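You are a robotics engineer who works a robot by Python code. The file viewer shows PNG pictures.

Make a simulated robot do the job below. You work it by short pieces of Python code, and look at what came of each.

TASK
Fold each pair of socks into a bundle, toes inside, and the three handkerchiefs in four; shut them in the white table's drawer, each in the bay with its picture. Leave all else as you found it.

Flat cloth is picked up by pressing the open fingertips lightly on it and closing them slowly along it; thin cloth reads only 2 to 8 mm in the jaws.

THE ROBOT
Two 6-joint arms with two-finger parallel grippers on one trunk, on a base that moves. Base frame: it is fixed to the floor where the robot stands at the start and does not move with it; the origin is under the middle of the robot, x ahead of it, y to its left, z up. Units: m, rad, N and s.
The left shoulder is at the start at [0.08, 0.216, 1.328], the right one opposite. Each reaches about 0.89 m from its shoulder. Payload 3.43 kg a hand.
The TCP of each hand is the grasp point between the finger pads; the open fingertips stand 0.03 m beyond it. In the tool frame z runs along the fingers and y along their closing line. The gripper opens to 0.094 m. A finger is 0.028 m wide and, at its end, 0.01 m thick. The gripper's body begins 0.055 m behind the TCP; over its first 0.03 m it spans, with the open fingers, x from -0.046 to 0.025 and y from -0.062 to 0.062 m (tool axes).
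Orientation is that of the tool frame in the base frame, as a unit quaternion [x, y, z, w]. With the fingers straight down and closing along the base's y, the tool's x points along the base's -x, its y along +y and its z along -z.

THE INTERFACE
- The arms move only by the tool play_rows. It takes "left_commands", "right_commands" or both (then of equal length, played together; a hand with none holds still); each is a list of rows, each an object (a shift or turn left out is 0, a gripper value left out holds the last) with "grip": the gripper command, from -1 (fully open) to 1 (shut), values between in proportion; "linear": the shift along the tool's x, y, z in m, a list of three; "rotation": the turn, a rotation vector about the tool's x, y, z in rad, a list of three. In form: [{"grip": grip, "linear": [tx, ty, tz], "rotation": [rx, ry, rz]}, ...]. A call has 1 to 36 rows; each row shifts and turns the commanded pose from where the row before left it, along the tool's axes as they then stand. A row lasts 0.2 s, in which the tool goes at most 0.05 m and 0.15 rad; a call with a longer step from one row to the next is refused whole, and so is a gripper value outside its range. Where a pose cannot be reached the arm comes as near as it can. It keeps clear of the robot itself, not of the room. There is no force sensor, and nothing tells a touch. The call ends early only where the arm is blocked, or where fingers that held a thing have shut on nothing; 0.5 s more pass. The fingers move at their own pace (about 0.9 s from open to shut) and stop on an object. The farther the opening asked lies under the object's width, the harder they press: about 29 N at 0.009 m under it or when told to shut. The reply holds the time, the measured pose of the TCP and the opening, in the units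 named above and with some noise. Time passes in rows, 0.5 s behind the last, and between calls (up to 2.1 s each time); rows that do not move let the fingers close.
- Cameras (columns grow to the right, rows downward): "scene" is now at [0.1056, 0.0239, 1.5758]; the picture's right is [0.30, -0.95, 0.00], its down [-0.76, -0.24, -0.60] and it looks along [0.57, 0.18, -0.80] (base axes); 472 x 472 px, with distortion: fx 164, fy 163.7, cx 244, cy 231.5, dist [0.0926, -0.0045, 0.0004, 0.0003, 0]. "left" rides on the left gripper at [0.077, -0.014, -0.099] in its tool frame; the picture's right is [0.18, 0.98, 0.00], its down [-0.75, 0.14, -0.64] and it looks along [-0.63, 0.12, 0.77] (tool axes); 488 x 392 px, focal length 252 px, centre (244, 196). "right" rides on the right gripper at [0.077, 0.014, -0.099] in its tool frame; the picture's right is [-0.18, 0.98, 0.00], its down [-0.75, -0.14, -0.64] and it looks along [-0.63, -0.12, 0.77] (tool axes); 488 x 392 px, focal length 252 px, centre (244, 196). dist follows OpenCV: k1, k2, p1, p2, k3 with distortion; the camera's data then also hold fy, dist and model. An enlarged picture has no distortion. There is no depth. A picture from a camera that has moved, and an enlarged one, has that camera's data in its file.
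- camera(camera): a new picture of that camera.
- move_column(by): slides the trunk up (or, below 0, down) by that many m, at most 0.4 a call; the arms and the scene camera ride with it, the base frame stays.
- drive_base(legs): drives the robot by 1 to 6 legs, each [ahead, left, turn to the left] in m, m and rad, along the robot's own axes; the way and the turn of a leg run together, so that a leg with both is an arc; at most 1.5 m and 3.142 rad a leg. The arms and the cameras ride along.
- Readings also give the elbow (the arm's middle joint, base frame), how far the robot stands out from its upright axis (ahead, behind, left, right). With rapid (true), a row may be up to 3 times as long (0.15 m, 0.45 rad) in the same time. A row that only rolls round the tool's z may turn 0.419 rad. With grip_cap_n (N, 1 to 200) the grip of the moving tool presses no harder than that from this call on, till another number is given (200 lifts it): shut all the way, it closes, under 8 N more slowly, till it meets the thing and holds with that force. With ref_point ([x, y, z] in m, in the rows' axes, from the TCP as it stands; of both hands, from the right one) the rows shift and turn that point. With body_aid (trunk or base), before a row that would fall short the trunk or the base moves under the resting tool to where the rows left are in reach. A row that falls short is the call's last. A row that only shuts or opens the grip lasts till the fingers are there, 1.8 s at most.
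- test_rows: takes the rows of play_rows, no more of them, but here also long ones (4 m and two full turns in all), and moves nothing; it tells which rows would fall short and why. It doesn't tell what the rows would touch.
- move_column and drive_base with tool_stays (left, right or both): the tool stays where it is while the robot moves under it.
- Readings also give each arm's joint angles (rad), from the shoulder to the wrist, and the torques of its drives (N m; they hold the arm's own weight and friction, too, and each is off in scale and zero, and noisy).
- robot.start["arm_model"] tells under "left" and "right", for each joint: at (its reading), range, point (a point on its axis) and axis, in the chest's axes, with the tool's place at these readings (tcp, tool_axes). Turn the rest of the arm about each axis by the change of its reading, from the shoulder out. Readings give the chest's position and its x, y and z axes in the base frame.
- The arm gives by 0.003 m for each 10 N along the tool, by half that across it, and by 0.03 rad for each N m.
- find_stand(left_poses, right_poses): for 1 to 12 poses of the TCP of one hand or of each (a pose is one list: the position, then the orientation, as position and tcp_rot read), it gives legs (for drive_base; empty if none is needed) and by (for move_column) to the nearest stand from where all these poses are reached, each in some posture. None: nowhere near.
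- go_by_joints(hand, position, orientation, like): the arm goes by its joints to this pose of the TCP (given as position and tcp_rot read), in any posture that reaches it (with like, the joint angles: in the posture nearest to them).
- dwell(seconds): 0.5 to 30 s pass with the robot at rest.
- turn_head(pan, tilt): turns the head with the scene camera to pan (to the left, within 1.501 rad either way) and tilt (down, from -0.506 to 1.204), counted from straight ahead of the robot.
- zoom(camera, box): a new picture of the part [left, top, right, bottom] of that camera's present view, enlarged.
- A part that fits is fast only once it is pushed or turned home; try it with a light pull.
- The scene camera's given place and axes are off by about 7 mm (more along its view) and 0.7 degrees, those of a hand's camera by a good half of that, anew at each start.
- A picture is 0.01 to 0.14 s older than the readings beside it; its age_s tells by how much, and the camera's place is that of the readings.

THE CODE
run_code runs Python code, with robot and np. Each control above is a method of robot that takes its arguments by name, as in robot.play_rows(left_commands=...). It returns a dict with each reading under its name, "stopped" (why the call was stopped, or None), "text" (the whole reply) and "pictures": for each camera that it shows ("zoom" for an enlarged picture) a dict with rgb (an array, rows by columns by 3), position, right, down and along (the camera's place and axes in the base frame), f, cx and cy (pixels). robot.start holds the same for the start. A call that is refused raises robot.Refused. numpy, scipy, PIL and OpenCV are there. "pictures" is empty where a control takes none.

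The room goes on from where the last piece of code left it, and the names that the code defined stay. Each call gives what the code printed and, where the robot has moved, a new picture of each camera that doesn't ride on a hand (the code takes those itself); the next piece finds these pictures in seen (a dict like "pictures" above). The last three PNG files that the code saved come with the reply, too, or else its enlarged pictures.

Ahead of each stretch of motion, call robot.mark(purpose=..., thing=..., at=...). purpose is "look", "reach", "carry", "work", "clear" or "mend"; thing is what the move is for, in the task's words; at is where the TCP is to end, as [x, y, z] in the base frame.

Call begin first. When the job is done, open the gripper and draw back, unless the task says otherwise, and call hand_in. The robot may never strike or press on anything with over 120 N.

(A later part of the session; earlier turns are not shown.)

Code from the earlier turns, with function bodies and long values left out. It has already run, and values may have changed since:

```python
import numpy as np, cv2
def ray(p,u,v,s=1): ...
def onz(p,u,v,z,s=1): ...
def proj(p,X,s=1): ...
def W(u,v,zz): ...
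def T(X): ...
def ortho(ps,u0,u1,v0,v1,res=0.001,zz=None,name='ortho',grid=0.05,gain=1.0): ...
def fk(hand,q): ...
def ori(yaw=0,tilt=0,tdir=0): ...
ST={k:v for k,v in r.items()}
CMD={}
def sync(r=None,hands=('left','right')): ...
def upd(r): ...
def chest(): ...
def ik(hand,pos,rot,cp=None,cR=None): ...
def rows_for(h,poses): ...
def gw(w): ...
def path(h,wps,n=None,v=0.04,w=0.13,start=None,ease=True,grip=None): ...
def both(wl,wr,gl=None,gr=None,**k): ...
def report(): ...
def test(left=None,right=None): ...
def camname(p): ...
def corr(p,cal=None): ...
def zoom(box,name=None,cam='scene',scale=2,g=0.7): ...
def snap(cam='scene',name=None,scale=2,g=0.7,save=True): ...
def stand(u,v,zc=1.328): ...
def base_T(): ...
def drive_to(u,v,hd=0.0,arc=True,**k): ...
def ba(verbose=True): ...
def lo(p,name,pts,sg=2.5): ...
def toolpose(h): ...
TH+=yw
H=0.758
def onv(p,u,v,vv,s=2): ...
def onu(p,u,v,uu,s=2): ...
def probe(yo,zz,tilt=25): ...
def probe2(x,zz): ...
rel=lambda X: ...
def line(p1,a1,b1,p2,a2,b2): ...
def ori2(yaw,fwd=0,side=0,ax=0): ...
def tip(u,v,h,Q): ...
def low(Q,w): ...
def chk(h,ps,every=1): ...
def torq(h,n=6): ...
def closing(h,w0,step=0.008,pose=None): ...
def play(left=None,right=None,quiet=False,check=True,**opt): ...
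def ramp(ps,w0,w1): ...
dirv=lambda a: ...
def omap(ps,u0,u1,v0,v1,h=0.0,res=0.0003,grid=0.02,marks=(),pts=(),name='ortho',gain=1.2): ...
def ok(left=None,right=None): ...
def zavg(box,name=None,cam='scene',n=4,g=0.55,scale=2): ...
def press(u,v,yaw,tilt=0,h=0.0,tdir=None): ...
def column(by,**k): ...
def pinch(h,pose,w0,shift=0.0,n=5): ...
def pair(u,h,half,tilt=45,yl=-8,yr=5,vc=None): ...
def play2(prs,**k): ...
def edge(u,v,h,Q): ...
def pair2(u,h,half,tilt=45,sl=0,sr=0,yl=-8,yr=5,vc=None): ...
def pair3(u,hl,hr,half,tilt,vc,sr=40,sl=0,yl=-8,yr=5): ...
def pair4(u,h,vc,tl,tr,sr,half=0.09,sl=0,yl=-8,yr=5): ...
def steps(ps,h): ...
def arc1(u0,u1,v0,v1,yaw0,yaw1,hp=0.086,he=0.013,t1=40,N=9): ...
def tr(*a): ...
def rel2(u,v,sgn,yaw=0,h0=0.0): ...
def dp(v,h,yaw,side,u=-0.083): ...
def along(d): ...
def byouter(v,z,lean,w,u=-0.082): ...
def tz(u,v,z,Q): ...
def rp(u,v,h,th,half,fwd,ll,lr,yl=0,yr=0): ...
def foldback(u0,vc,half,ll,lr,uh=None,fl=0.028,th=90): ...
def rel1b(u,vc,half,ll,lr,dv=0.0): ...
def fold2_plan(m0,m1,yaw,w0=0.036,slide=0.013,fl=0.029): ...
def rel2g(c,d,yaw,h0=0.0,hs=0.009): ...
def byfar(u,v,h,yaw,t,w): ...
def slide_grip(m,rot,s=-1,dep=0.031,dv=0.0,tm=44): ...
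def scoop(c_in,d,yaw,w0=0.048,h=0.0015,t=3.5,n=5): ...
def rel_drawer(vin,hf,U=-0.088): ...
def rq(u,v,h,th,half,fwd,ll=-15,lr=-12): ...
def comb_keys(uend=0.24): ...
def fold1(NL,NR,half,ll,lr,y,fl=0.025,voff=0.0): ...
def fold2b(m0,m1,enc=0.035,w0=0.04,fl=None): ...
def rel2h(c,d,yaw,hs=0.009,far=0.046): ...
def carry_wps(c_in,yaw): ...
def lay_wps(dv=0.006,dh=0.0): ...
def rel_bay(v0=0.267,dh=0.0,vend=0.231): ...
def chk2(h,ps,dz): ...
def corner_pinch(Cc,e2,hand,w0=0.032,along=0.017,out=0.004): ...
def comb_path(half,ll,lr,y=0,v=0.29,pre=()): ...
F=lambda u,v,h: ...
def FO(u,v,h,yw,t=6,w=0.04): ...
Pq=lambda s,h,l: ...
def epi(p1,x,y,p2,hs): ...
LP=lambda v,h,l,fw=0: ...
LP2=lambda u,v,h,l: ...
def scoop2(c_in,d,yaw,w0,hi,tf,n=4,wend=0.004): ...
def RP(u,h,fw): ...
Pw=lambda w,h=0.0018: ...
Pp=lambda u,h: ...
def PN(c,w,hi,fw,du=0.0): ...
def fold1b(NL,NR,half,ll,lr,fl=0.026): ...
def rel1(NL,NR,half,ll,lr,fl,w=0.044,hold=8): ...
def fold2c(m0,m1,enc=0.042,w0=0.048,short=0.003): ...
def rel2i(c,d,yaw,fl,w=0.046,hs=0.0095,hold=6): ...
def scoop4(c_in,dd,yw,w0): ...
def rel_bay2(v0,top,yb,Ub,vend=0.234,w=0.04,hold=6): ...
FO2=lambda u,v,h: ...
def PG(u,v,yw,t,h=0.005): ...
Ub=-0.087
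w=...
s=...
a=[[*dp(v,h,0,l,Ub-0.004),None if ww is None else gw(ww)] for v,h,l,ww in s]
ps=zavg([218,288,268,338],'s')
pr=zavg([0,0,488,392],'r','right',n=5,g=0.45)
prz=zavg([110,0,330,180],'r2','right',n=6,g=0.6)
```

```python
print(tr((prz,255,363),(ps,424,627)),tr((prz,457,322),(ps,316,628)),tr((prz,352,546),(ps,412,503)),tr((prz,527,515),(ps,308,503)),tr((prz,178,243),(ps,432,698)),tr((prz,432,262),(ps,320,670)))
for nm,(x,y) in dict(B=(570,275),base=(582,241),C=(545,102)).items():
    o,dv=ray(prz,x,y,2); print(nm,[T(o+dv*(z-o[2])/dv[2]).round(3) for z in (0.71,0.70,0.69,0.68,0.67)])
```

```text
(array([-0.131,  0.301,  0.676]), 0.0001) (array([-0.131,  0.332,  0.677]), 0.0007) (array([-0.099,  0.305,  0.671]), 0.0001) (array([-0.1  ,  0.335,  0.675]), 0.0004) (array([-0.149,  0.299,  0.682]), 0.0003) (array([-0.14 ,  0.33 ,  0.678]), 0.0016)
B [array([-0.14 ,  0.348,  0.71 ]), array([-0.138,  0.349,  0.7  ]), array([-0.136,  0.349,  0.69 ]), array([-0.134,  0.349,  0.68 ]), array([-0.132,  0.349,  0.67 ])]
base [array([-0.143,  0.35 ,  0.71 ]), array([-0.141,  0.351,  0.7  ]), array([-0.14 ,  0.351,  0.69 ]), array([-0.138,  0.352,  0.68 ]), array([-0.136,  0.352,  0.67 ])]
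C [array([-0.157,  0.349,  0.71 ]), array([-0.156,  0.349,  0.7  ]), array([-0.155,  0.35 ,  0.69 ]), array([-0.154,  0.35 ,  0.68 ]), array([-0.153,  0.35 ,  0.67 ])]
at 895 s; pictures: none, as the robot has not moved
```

```python
s=[(-0.098,-0.052,gw(0.015)),(-0.104,-0.066,None),(-0.110,-0.073,None),(-0.120,-0.074,None),(-0.130,-0.075,None),(-0.138,-0.077,None),(-0.143,-0.084,None)]+[(-0.143,-0.096,None)]*20+[(-0.143,-0.085,None),(-0.14,-0.06,None),(-0.128,-0.035,None)]
a=[[*dp(0.337,h,0,4,u),g] for u,h,g in s]
print(steps(a,'right'),ok(None,a))
robot.mark(purpose='work',thing='pink handkerchief',at=list(a[10][0]))
play(right=a)
pr=zavg([0,0,488,392],'r','right',n=5,g=0.45)
prz=zavg([80,40,330,240],'r2','right',n=6,g=0.6)
```

```text
(np.float64(0.02773084924772413), 0.017453292519943292) (True, 'every row is in reach')
left T [0.0532 0.5802 0.9696] err mm [0.4 0.2 0.5] rot 0.009 w 0.044 q [0.215, -0.035, 0.0, 2.121, 0.049, -1.843, 0.681] tq [-0.88, 7.71, -0.05, 6.52, 0.0, 0.21, 0.07]
right T [-0.1265  0.3328  0.7535] err mm [ 1.5 -2.1  0.6] rot 0.004 w 0.0152 q [-0.923, -0.122, 0.0, 1.538, 0.045, -1.361, 0.92] tq [-0.61, 4.74, 0.14, 5.42, -0.06, 0.29, 0.11]
t 901.7 chest [-0.3867  0.294   1.4084] hd 0.004 stopped None
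at 902 s; pictures: scene, r.png, r2.png
```

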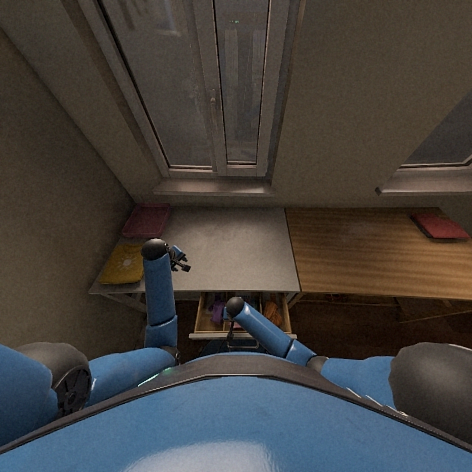

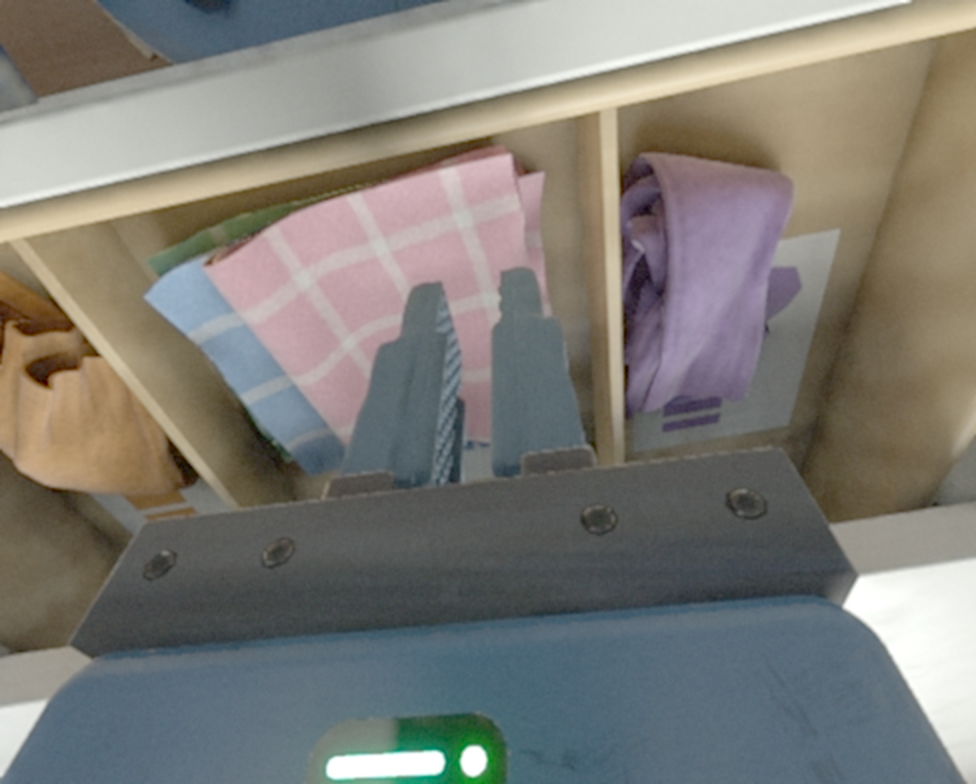

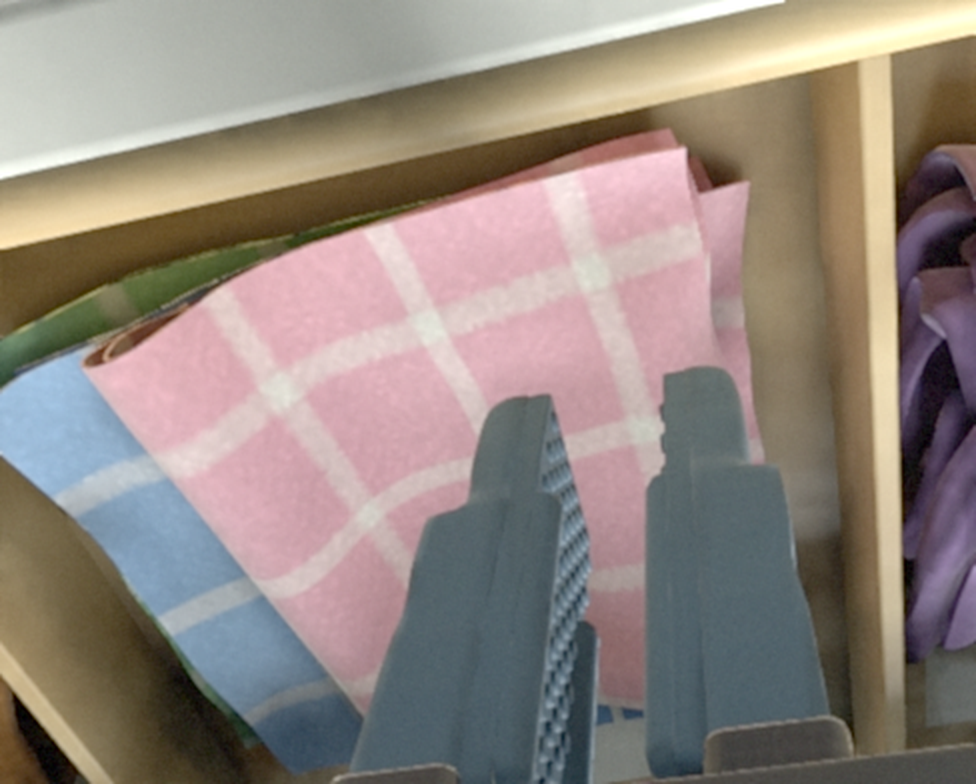

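```python
print('start',T(np.zeros(3)),TH)
print({k:v for k,v in ST.items() if k not in ('pictures','text') and 'joint' not in k})
```

```text
start [-0.7976  0.0725  0.    ] 0.30982042276998184
{'stopped': None, 'time': 901.7, 'left_position': [0.6555, 0.7429, 0.9696], 'left_tcp_rot': [-0.557, 0.822, -0.032, 0.118], 'left_width': 0.044, 'left_elbow': [0.354, 0.5779, 1.045], 'right_position': [0.5598, 0.4525, 0.7535], 'right_tcp_rot': [-0.154, 0.988, 0.033, -0.007], 'right_width': 0.0152, 'right_elbow': [0.464, 0.148, 1.044], 'trunk travel left (down, up)': [-0.741, 0.099], 'robot x, y, heading': [0.3234, 0.3336, 0.312], 'stands out': [0.48, 0.36, 0.36, 0.35], 'chest position': [0.3239, 0.3362, 1.4084], 'chest axes': [[0.9511, 0.309, -0.0003], [-0.309, 0.9511, -0.0002], [0.0003, 0.0002, 1.0]], 'head pan, tilt': [-0.002, 0.949], 'right hand out of reach, approached as far as the arm can': 'row 8 (row 8: joint 5 at its end (1 is at the shoulder); short by 0.01 m and 0.017 rad)'}
at 902 s; pictures: none, as the robot has not moved
```

```python
tg=tip(-0.03,0.03,0.17,ori(0,18,0))
a=path('right',[dp(0.325,0.04,0,5,-0.11),tip(-0.06,0.18,0.14,ori(0,12,10)),tg],v=0.045,grip=gw(0.05))
print(len(a),ok(None,a))
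robot.mark(purpose='clear',thing='pink handkerchief',at=list(tg[0]))
play(right=a)
ps=zavg([188,268,304,354],'s',n=6)
pz=zavg([222,288,268,334],'s2',n=8)
f=omap([pz],-0.19,0.0,0.17,0.40,h=-0.085,res=0.00025)
```

```text
11 (True, 'every row is in reach')
left T [0.0531 0.5799 0.9697] err mm [ 0.3 -0.1  0.6] rot 0.009 w 0.044 q [0.215, -0.035, 0.0, 2.121, 0.049, -1.843, 0.681] tq [-0.92, 7.79, -0.07, 6.32, -0.04, 0.22, 0.07]
right T [-0.0385  0.0285  0.958 ] err mm [ 0.8 -1.5  1.5] rot 0.004 w 0.0502 q [0.246, -0.363, 0.0, 2.358, 0.077, -1.689, -0.223] tq [-0.32, 0.78, -0.07, 5.69, -0.03, 0.57, 0.03]
t 904.4 chest [-0.3868  0.2936  1.4084] hd 0.004 stopped None
at 904 s; pictures: scene, s.png, s2.png, ortho.png
```

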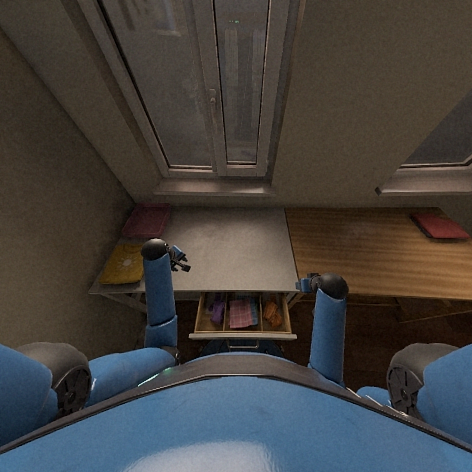

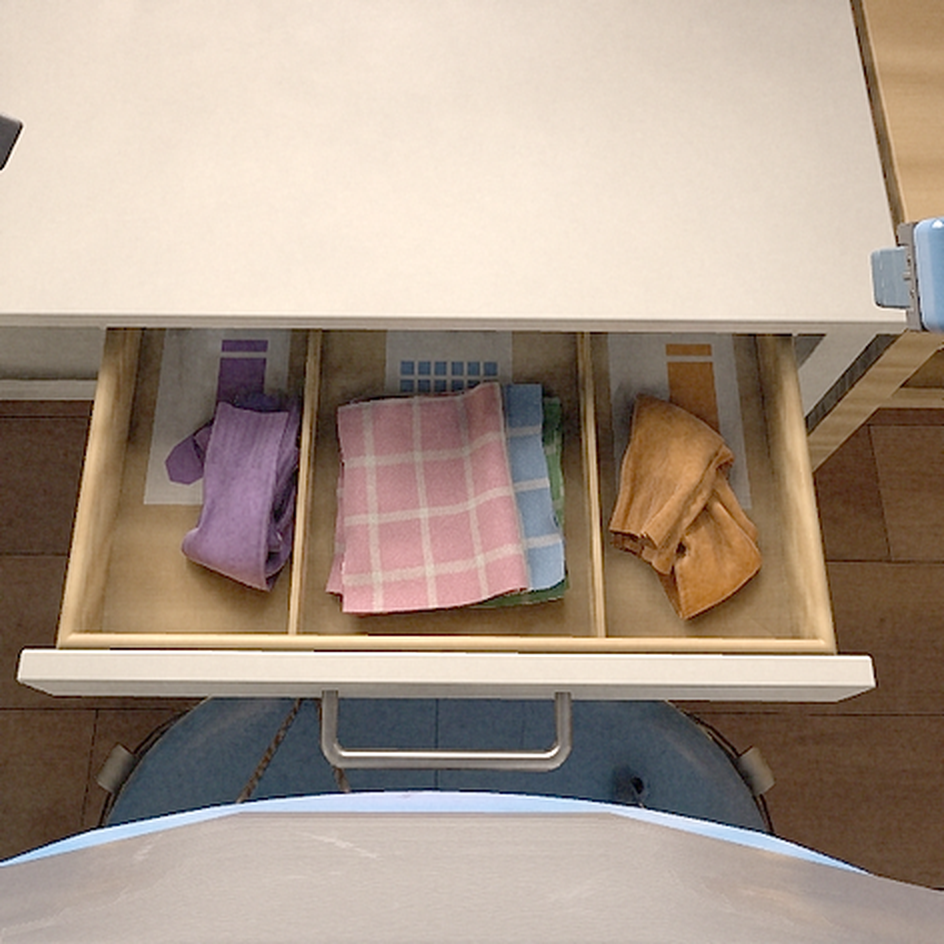

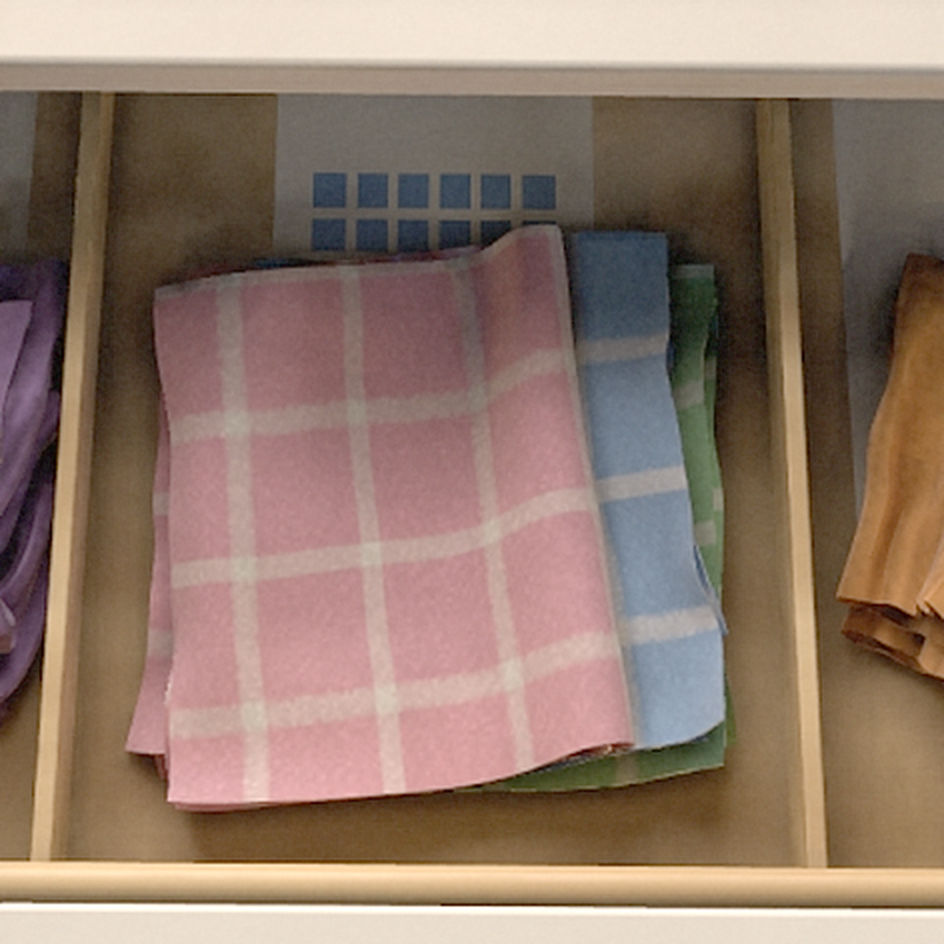

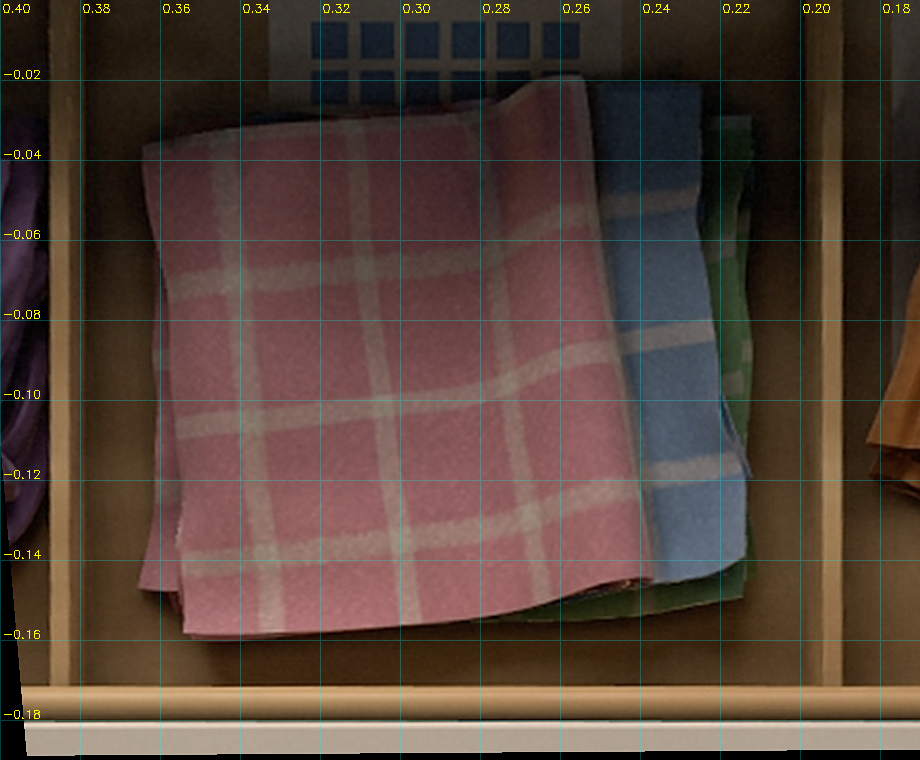

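```python
print('near',tr((prz,165,468),(pz,620,649)),'mid',tr((prz,255,585),(pz,596,497)),'far',tr((prz,357,695),(pz,572,358)))
print('corner',tr((prz,83,365),(pz,633,745)))
print('s5 near',tr((prz,282,390),(pz,514,675)),'s5 mid',tr((prz,372,517),(pz,491,533)),'s6 near',tr((prz,430,326),(pz,386,697)),'s7',tr((prz,592,271),(pz,256,716)),'B',tr((prz,685,148),(pz,169,800)))
print('crest near',tr((prz,205,450),(pz,590,650)),'crest mid',tr((prz,295,577),(pz,565,501)))
```

```text
near (array([-0.122,  0.241,  0.679]), 0.002) mid (array([-0.088,  0.246,  0.676]), 0.0001) far (array([-0.052,  0.253,  0.677]), 0.0025)
corner (array([-0.145,  0.238,  0.678]), 0.001)
s5 near (array([-0.128,  0.267,  0.67 ]), 0.0006) s5 mid (array([-0.095,  0.273,  0.669]), 0.0007) s6 near (array([-0.134,  0.3  ,  0.668]), 0.0001) s7 (array([-0.139,  0.333,  0.67 ]), 0.0002) B (array([-0.159,  0.353,  0.679]), 0.0001)
crest near (array([-0.122,  0.249,  0.675]), 0.0017) crest mid (array([-0.088,  0.254,  0.676]), 0.0009)
at 904 s; pictures: none, as the robot has not moved
```

```python
p1=zavg([198,294,232,332],'a',n=8,g=0.5)
p2=zavg([256,294,292,334],'b',n=8,g=0.5)
p3=zavg([80,190,300,310],'c',n=4,g=0.5)
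```

```text
at 904 s; pictures: a.png, b.png, c.png
```

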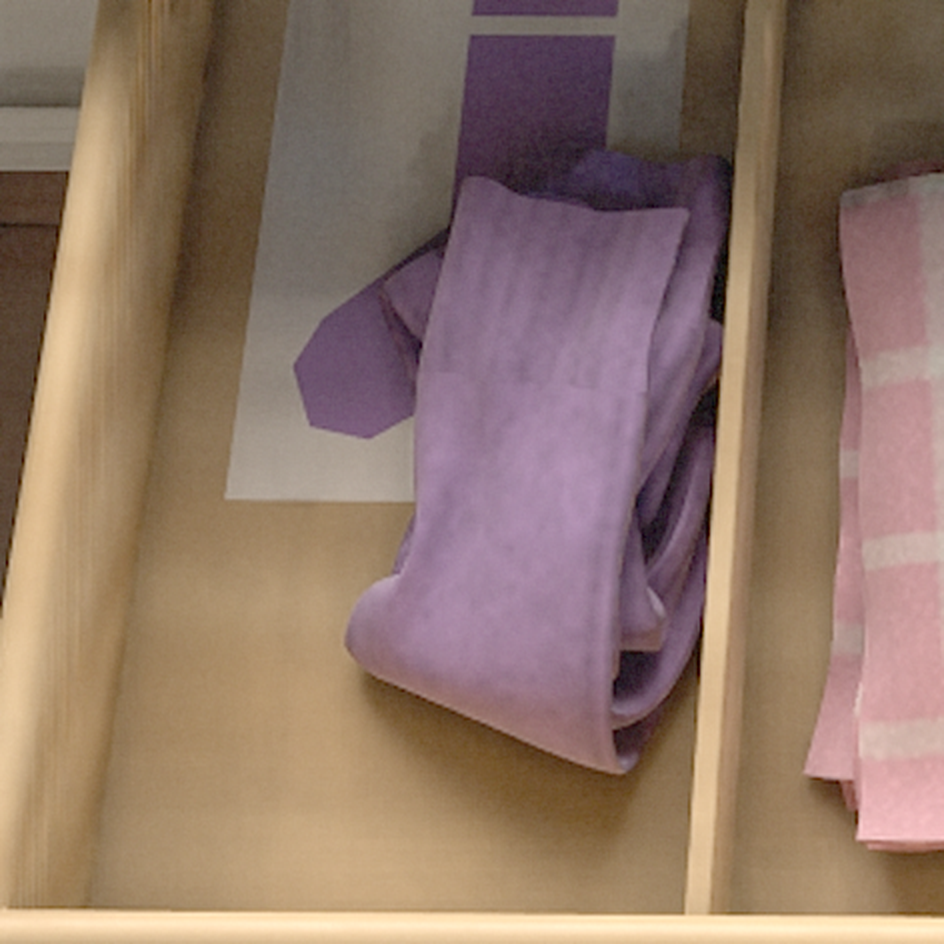

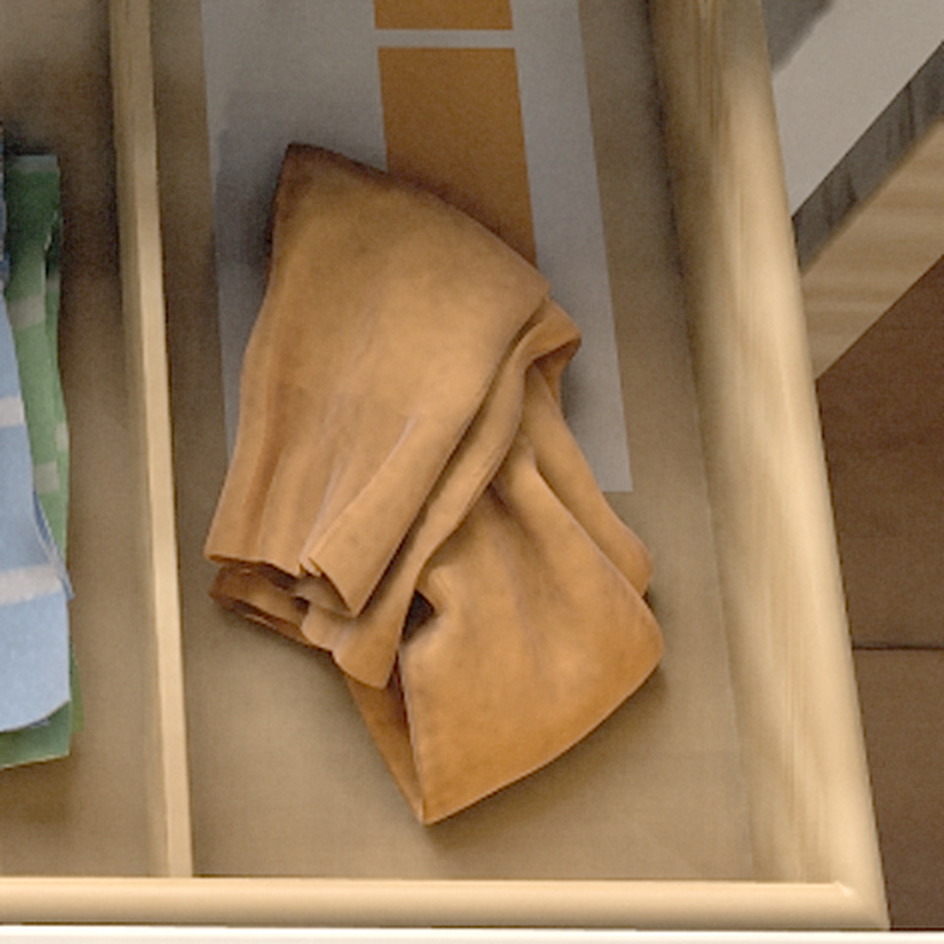

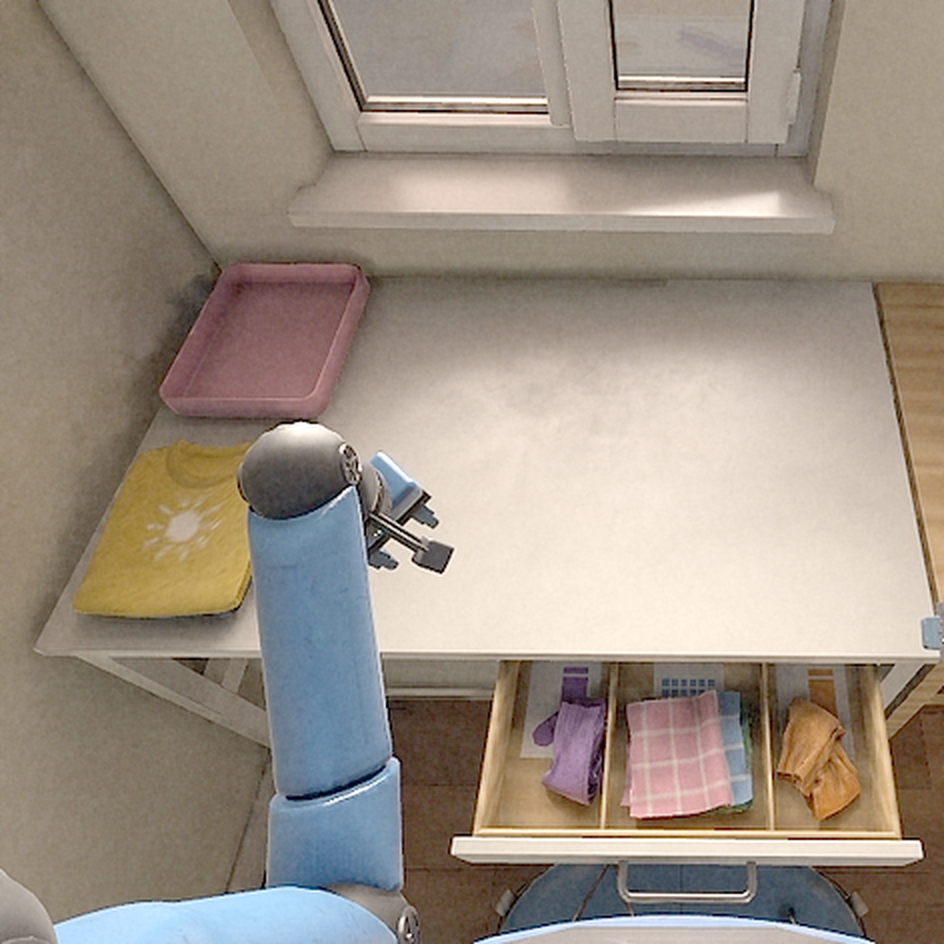

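```python
robot.mark(purpose='reach',thing="white table's drawer",at=list(W(-0.2426,0.29,0.6975)))
r=drive_to(-0.605,0.115,0.0)
print(r['stopped'])
ps=zavg([150,220,290,320],'s',n=4)
```

```text
left T [-0.1658  0.3994  0.9704] err mm [0. 0. 0.] rot 0.000 w 0.044 q [0.215, -0.035, 0.0, 2.121, 0.049, -1.843, 0.681] tq [-0.93, 7.42, -0.06, 6.53, -0.05, 0.31, 0.07]
right T [-0.2612 -0.1518  0.9579] err mm [0. 0. 0.] rot 0.000 w 0.0502 q [0.244, -0.363, 0.0, 2.356, 0.073, -1.688, -0.222] tq [0.3, 1.03, -0.07, 5.5, 0.13, 0.56, -0.04]
t 907.2 chest [-0.6083  0.116   1.4085] hd -0.003 stopped None
None
at 907 s; pictures: scene, s.png
```

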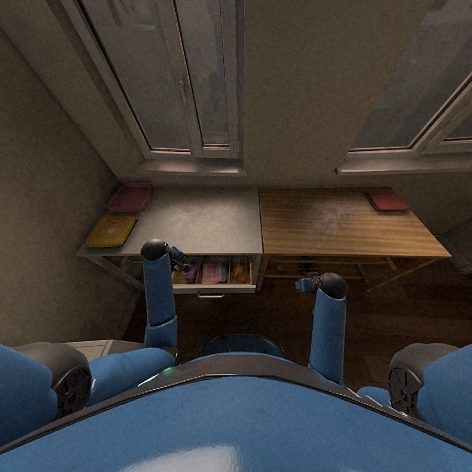

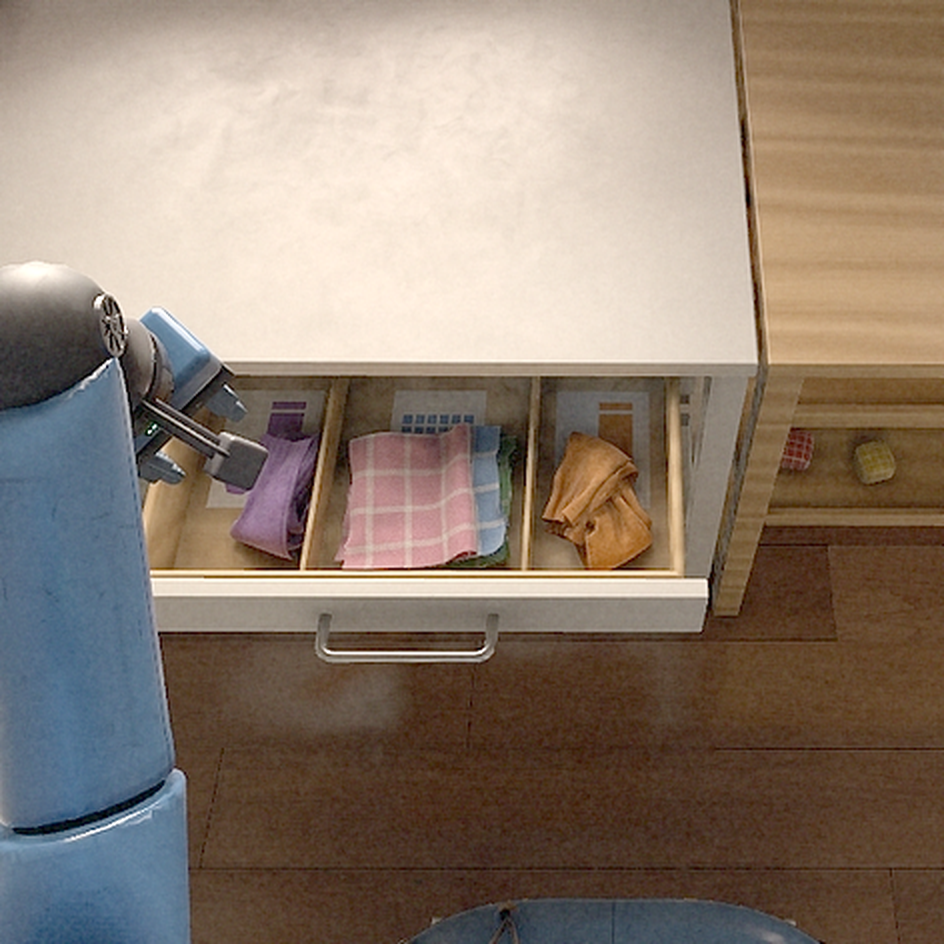

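```python
pz=zavg([190,280,230,305],'s2',n=6)
print('bar',[T(onz(ps,x,y,0.688,2)).round(4) for x,y in [(330,656),(405,657),(480,657)]])
print('table edge',[T(onz(ps,x,y,H,2)).round(4) for x,y in [(300,362),(500,363),(757,364)]])
print('panel top',[T(onz(ps,x,y,0.737,2)).round(4) for x,y in [(400,578),(400,596),(706,579),(706,597)]])
Qh=ori(90,45,0); zt=Qh.apply([0,0,1])
G=lambda u,back=0.0,dz=0.0:(W(u,0.29,0.688+dz)-(0.014+back)*zt,Qh)
app=path('left',[(W(-0.26,0.33,0.84),ori(80,36,0)),G(-0.235,0.06),G(-0.235,0.025)],v=0.04,grip=gw(0.034))
push=path('left',[G(-0.035)],start=G(-0.235),v=0.02)
print(len(app),len(push),ok(app+[[*G(-0.235),None]]+push)); chk('left',app+push,3)
```

```text
bar [array([-0.2348,  0.3498,  0.688 ]), array([-0.2355,  0.2884,  0.688 ]), array([-0.2354,  0.227 ,  0.688 ])]
table edge [array([-0.0007,  0.3988,  0.758 ]), array([-0.0011,  0.2205,  0.758 ]), array([-0.0013, -0.0092,  0.758 ])]
panel top [array([-0.187 ,  0.2907,  0.737 ]), array([-0.2015,  0.2889,  0.737 ]), array([-0.1874,  0.0428,  0.737 ]), array([-0.2019,  0.0434,  0.737 ])]
10 12 (True, 'every row is in reach')
0 [-0.177  0.393  0.96 ] [ 0.21 -0.1   2.15  0.06 -1.77  0.73] 0.391 el [-0.53  0.33  1.04]
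3 [-0.236  0.353  0.888] [ 0.14 -0.45  2.14  0.09 -1.19  1.08] 0.393 el [-0.65  0.32  1.07]
6 [-0.276  0.308  0.795] [-0.19 -0.58  1.84 -0.22 -0.58  1.81] 0.472 el [-0.69  0.36  1.09]
9 [-0.263  0.29   0.716] [-0.33 -0.44  1.43 -0.79 -0.33  2.58] 0.563 el [-0.64  0.37  1.06]
12 [-0.199  0.29   0.698] [-0.22 -0.26  1.24 -0.64 -0.27  2.36] 0.596 el [-0.58  0.34  1.05]
15 [-0.145  0.29   0.698] [-0.17 -0.12  1.12 -0.5  -0.26  2.18] 0.615 el [-0.53  0.33  1.04]
18 [-0.09   0.29   0.698] [-0.14  0.03  0.96 -0.45 -0.23  2.11] 0.638 el [-0.48  0.32  1.05]
21 [-0.045  0.29   0.698] [-0.12  0.19  0.75 -0.5  -0.18  2.15] 0.66 el [-0.42  0.32  1.06]
at 907 s; pictures: scene, s2.png
```

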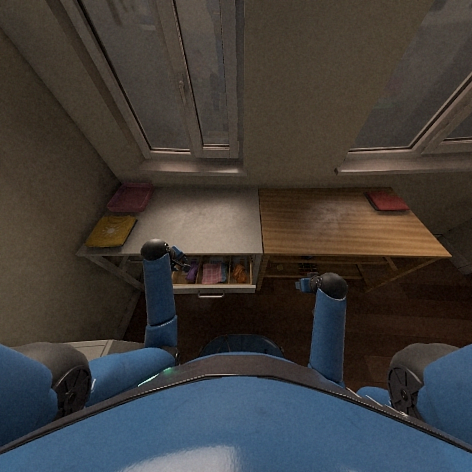

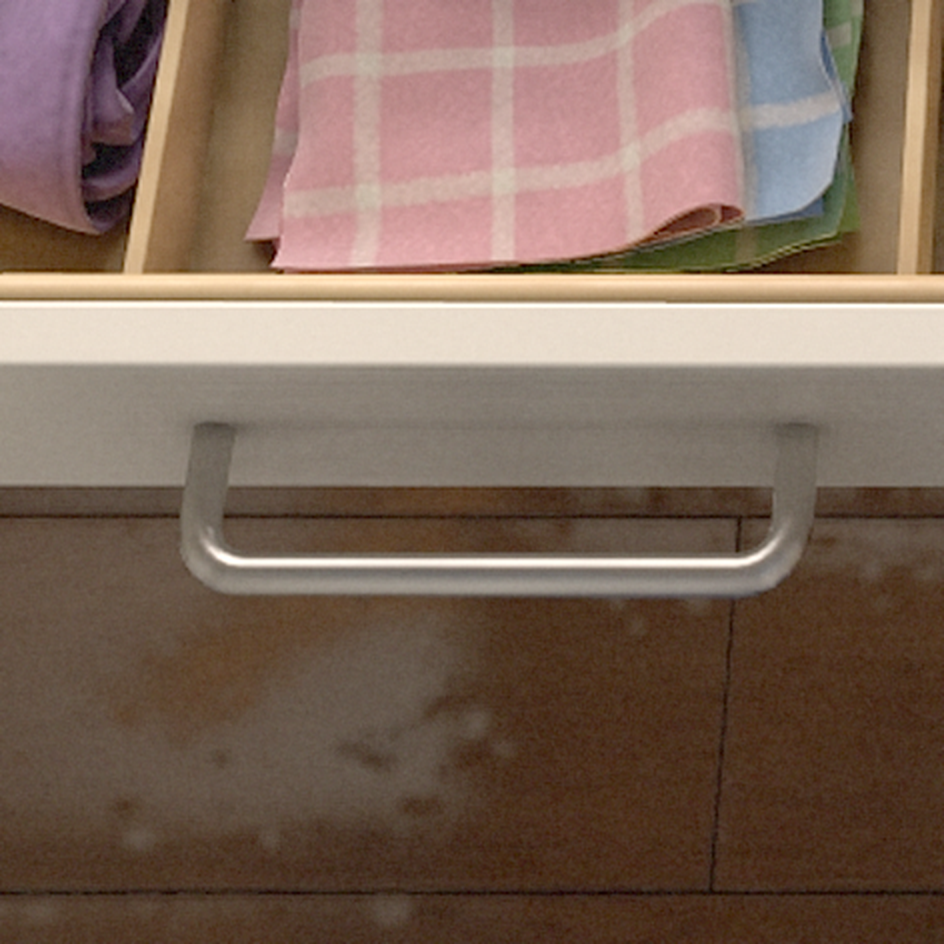

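```python
ub=-0.2354
G=lambda u,back=0.0:(W(u,0.2885,0.688)-(0.014+back)*zt,Qh)
app=path('left',[(W(-0.26,0.33,0.84),ori(80,36,0)),G(ub,0.06),G(ub,0.03)],v=0.036,grip=gw(0.03))
app+=[[*G(ub,0.014),None],[*G(ub,0.004),None],[*G(ub),None]]
robot.mark(purpose='reach',thing="white table's drawer",at=list(G(ub)[0]))
play(left=app+[[*G(ub),1.0]])
pl=zavg([0,0,488,392],'l','left',n=3)
```

```text
left T [-0.2437  0.2896  0.6981] err mm [1.6 1.1 0.2] rot 0.005 w 0.0098 q [-0.293, -0.363, 0.0, 1.319, -0.819, -0.281, 2.587] tq [-0.95, -1.75, -0.07, 4.32, -0.19, 0.16, -0.06]
right T [-0.2602 -0.151   0.9577] err mm [ 1.   0.8 -0.2] rot 0.002 w 0.0502 q [0.244, -0.363, 0.0, 2.356, 0.073, -1.688, -0.222] tq [-0.21, 0.85, -0.06, 5.46, 0.06, 0.47, 0.04]
t 911.0 chest [-0.6069  0.1171  1.4085] hd -0.003 stopped None
at 911 s; pictures: scene, l.png
```

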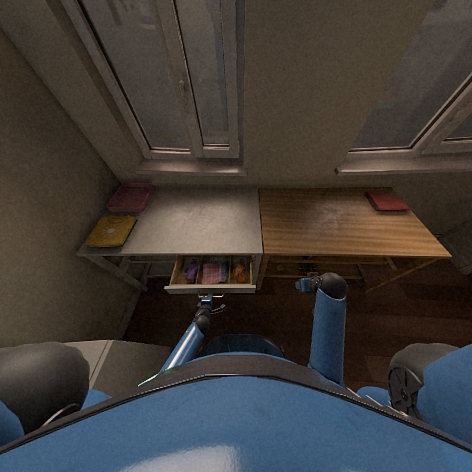

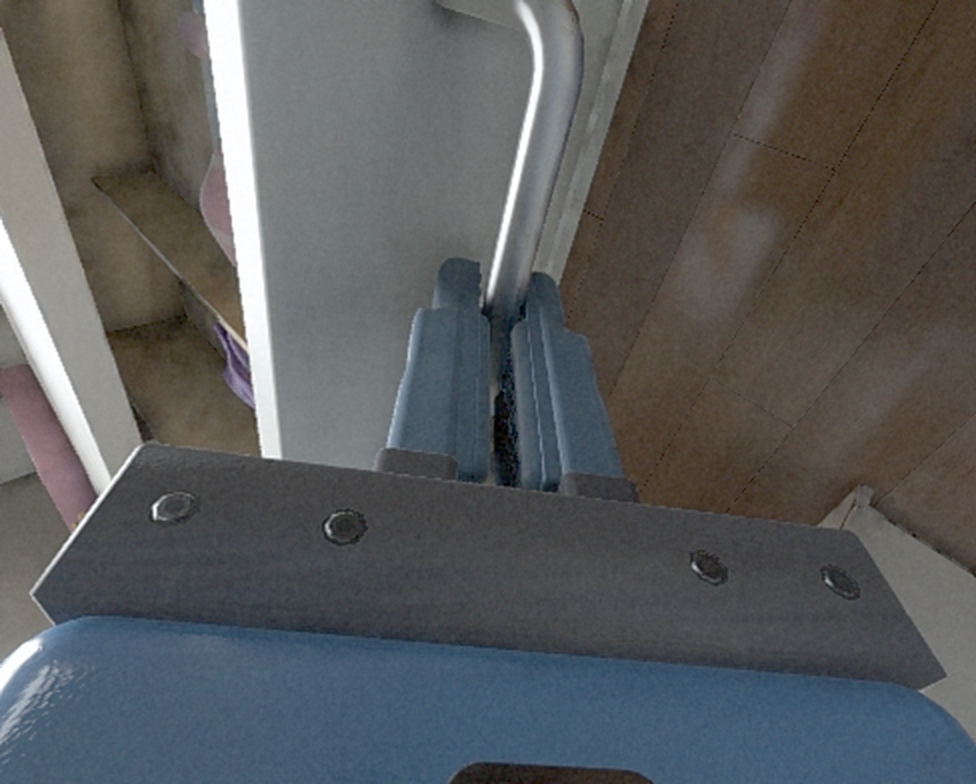

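```python
push=path('left',[G(-0.042)],v=0.018)+[[*G(-0.038),None],[*G(-0.0355),None],[*G(-0.0345),None]]
robot.mark(purpose='work',thing="white table's drawer",at=list(G(-0.0345)[0]))
play(left=push)
pl=zavg([0,0,488,392],'l','left',n=3)
ps=zavg([160,235,275,290],'s',n=4)
```

```text
left T [-0.0448  0.2899  0.698 ] err mm [-0.4  1.4  0.1] rot 0.006 w 0.0098 q [-0.122, 0.19, 0.0, 0.75, -0.503, -0.18, 2.161] tq [-3.03, 9.91, -0.09, 4.25, 0.04, 0.65, -0.2]
right T [-0.2609 -0.1505  0.9581] err mm [0.3 1.3 0.2] rot 0.002 w 0.0502 q [0.244, -0.363, 0.0, 2.356, 0.073, -1.688, -0.222] tq [-0.07, 0.99, 0.01, 5.58, 0.07, 0.4, 0.03]
t 914.3 chest [-0.6079  0.1176  1.4084] hd -0.003 stopped None
at 914 s; pictures: scene, l.png, s.png
```

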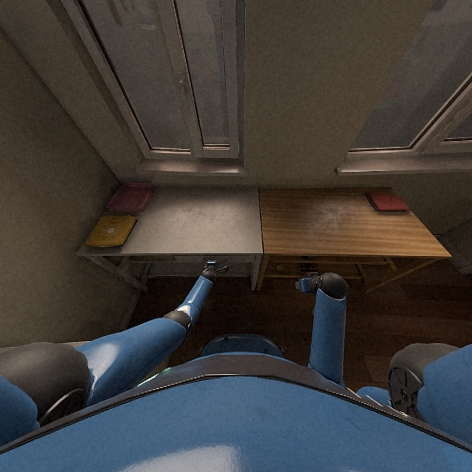

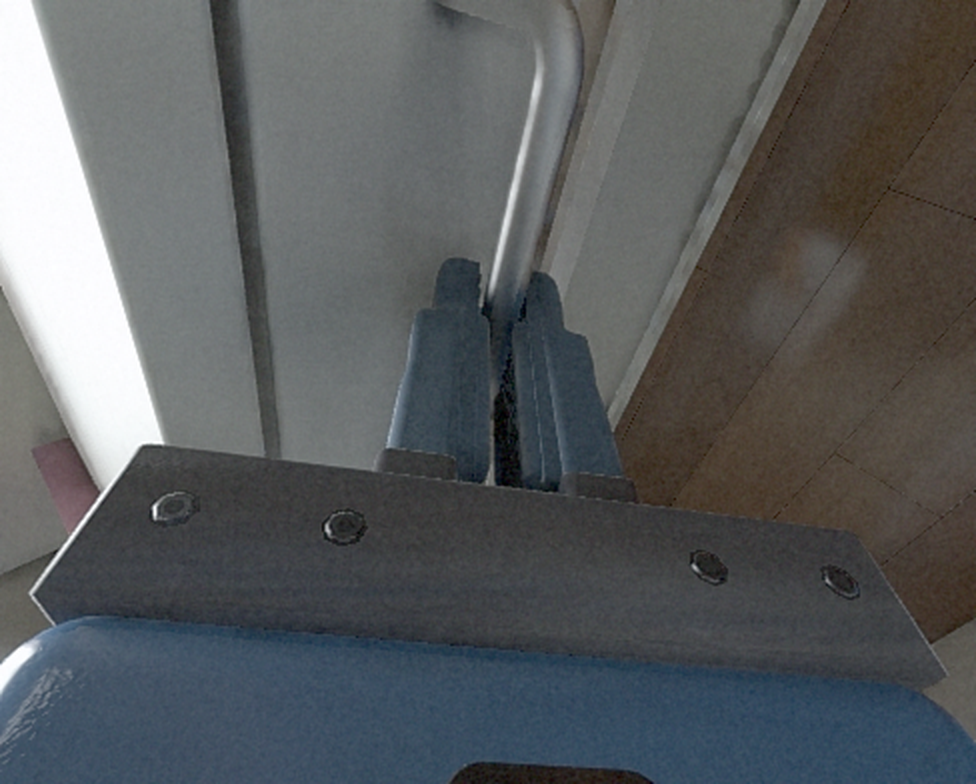

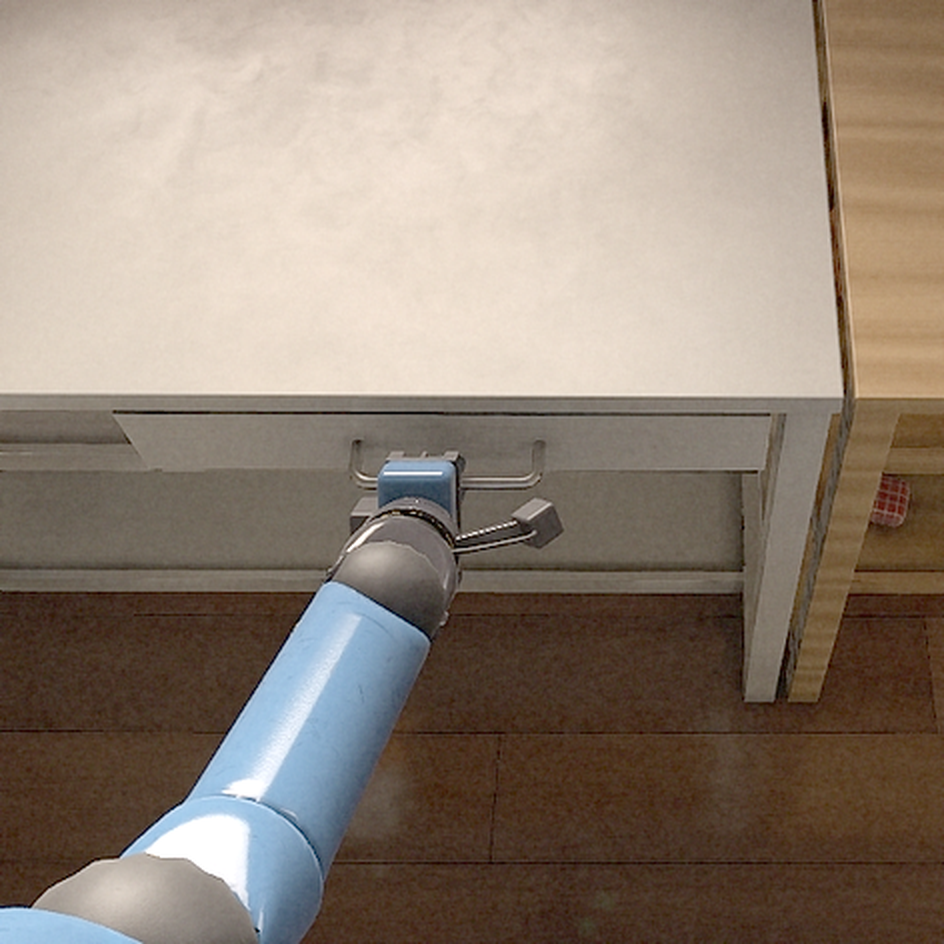

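```python
robot.mark(purpose='work',thing="white table's drawer",at=list(G(-0.032)[0]))
play(left=[[*G(-0.033),None],[*G(-0.032),None]])
pl=zavg([0,0,488,392],'l','left',n=3)
```

```text
left T [-0.0427  0.2898  0.6979] err mm [-0.8  1.3  0. ] rot 0.006 w 0.0098 q [-0.122, 0.201, 0.0, 0.735, -0.517, -0.176, 2.175] tq [-2.72, 10.06, -0.08, 4.78, -0.21, 0.49, -0.01]
right T [-0.2611 -0.1507  0.9583] err mm [0.  1.1 0.4] rot 0.000 w 0.0502 q [0.244, -0.363, 0.0, 2.356, 0.073, -1.688, -0.222] tq [-0.22, 0.57, -0.19, 5.26, 0.01, 0.52, 0.03]
t 915.0 chest [-0.6083  0.1175  1.4085] hd -0.003 stopped None
at 915 s; pictures: scene, l.png
```

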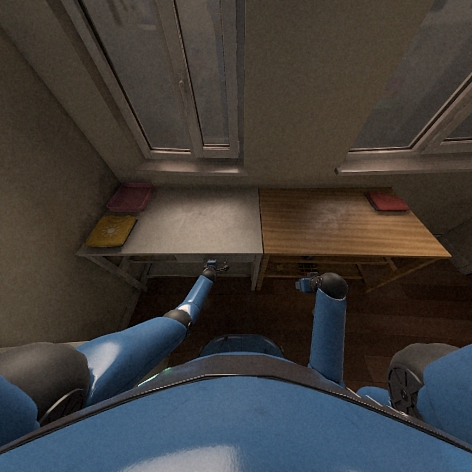

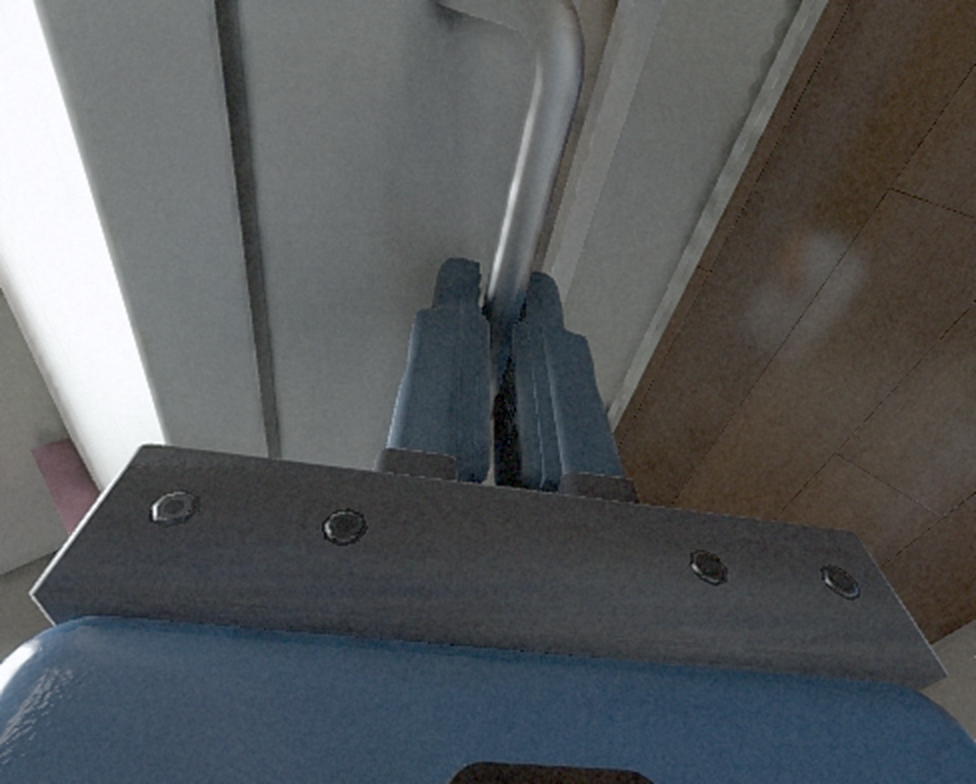

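```python
robot.mark(purpose='work',thing="white table's drawer",at=list(G(-0.0305)[0]))
play(left=[[*G(-0.0305),None]])
pl0=zavg([0,0,488,392],None,'left',n=3)
tg=(W(-0.20,0.33,0.86),ori(70,32,0))
robot.mark(purpose='clear',thing="white table's drawer",at=list(tg[0]))
a=[[*G(-0.0315),gw(0.03)],[*G(-0.032),None],[*G(-0.032),None],[*G(-0.032,0.012),None],[*G(-0.032,0.035),None]]
a+=path('left',[G(-0.04,0.08),tg],start=a[-1][:2],v=0.04,grip=None)
a[6][2]=-1.0
print(ok(a))
play(left=a,right=[[*CMD['right'],None]]*6+[[*CMD['right'],-1.0]])
ps=zavg([160,235,275,290],'s',n=6)
pz=zavg([225,248,265,275],'s2',n=8)
```

```text
left T [-0.0427  0.2898  0.698 ] err mm [-2.3  1.3  0.1] rot 0.007 w 0.0098 q [-0.12, 0.201, 0.0, 0.737, -0.503, -0.18, 2.161] tq [-1.16, 13.47, -0.08, 5.44, -0.33, 0.84, -0.09]
right T [-0.2612 -0.151   0.9581] err mm [-0.   0.9  0.2] rot 0.000 w 0.0502 q [0.244, -0.363, 0.0, 2.356, 0.073, -1.688, -0.222] tq [-0.05, 0.91, -0.34, 5.4, 0.06, 0.44, 0.03]
t 915.5 chest [-0.6083  0.1171  1.4084] hd -0.003 stopped None
(True, 'every row is in reach')
left T [-0.2002  0.3304  0.8591] err mm [-0.2  0.4 -0.9] rot 0.007 w 0.094 q [-0.002, -0.382, 0.0, 1.99, 0.002, -1.051, 1.22] tq [-1.27, 2.07, -0.06, 6.94, -0.11, 0.6, 0.09]
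right T [-0.2603 -0.1509  0.9577] err mm [ 0.9  0.9 -0.2] rot 0.002 w 0.094 q [0.246, -0.363, 0.0, 2.356, 0.075, -1.689, -0.222] tq [-0.03, 1.42, 0.12, 5.78, 0.01, 0.48, 0.08]
t 918.6 chest [-0.6069  0.1171  1.4084] hd -0.003 stopped None
at 919 s; pictures: scene, s.png, s2.png
```

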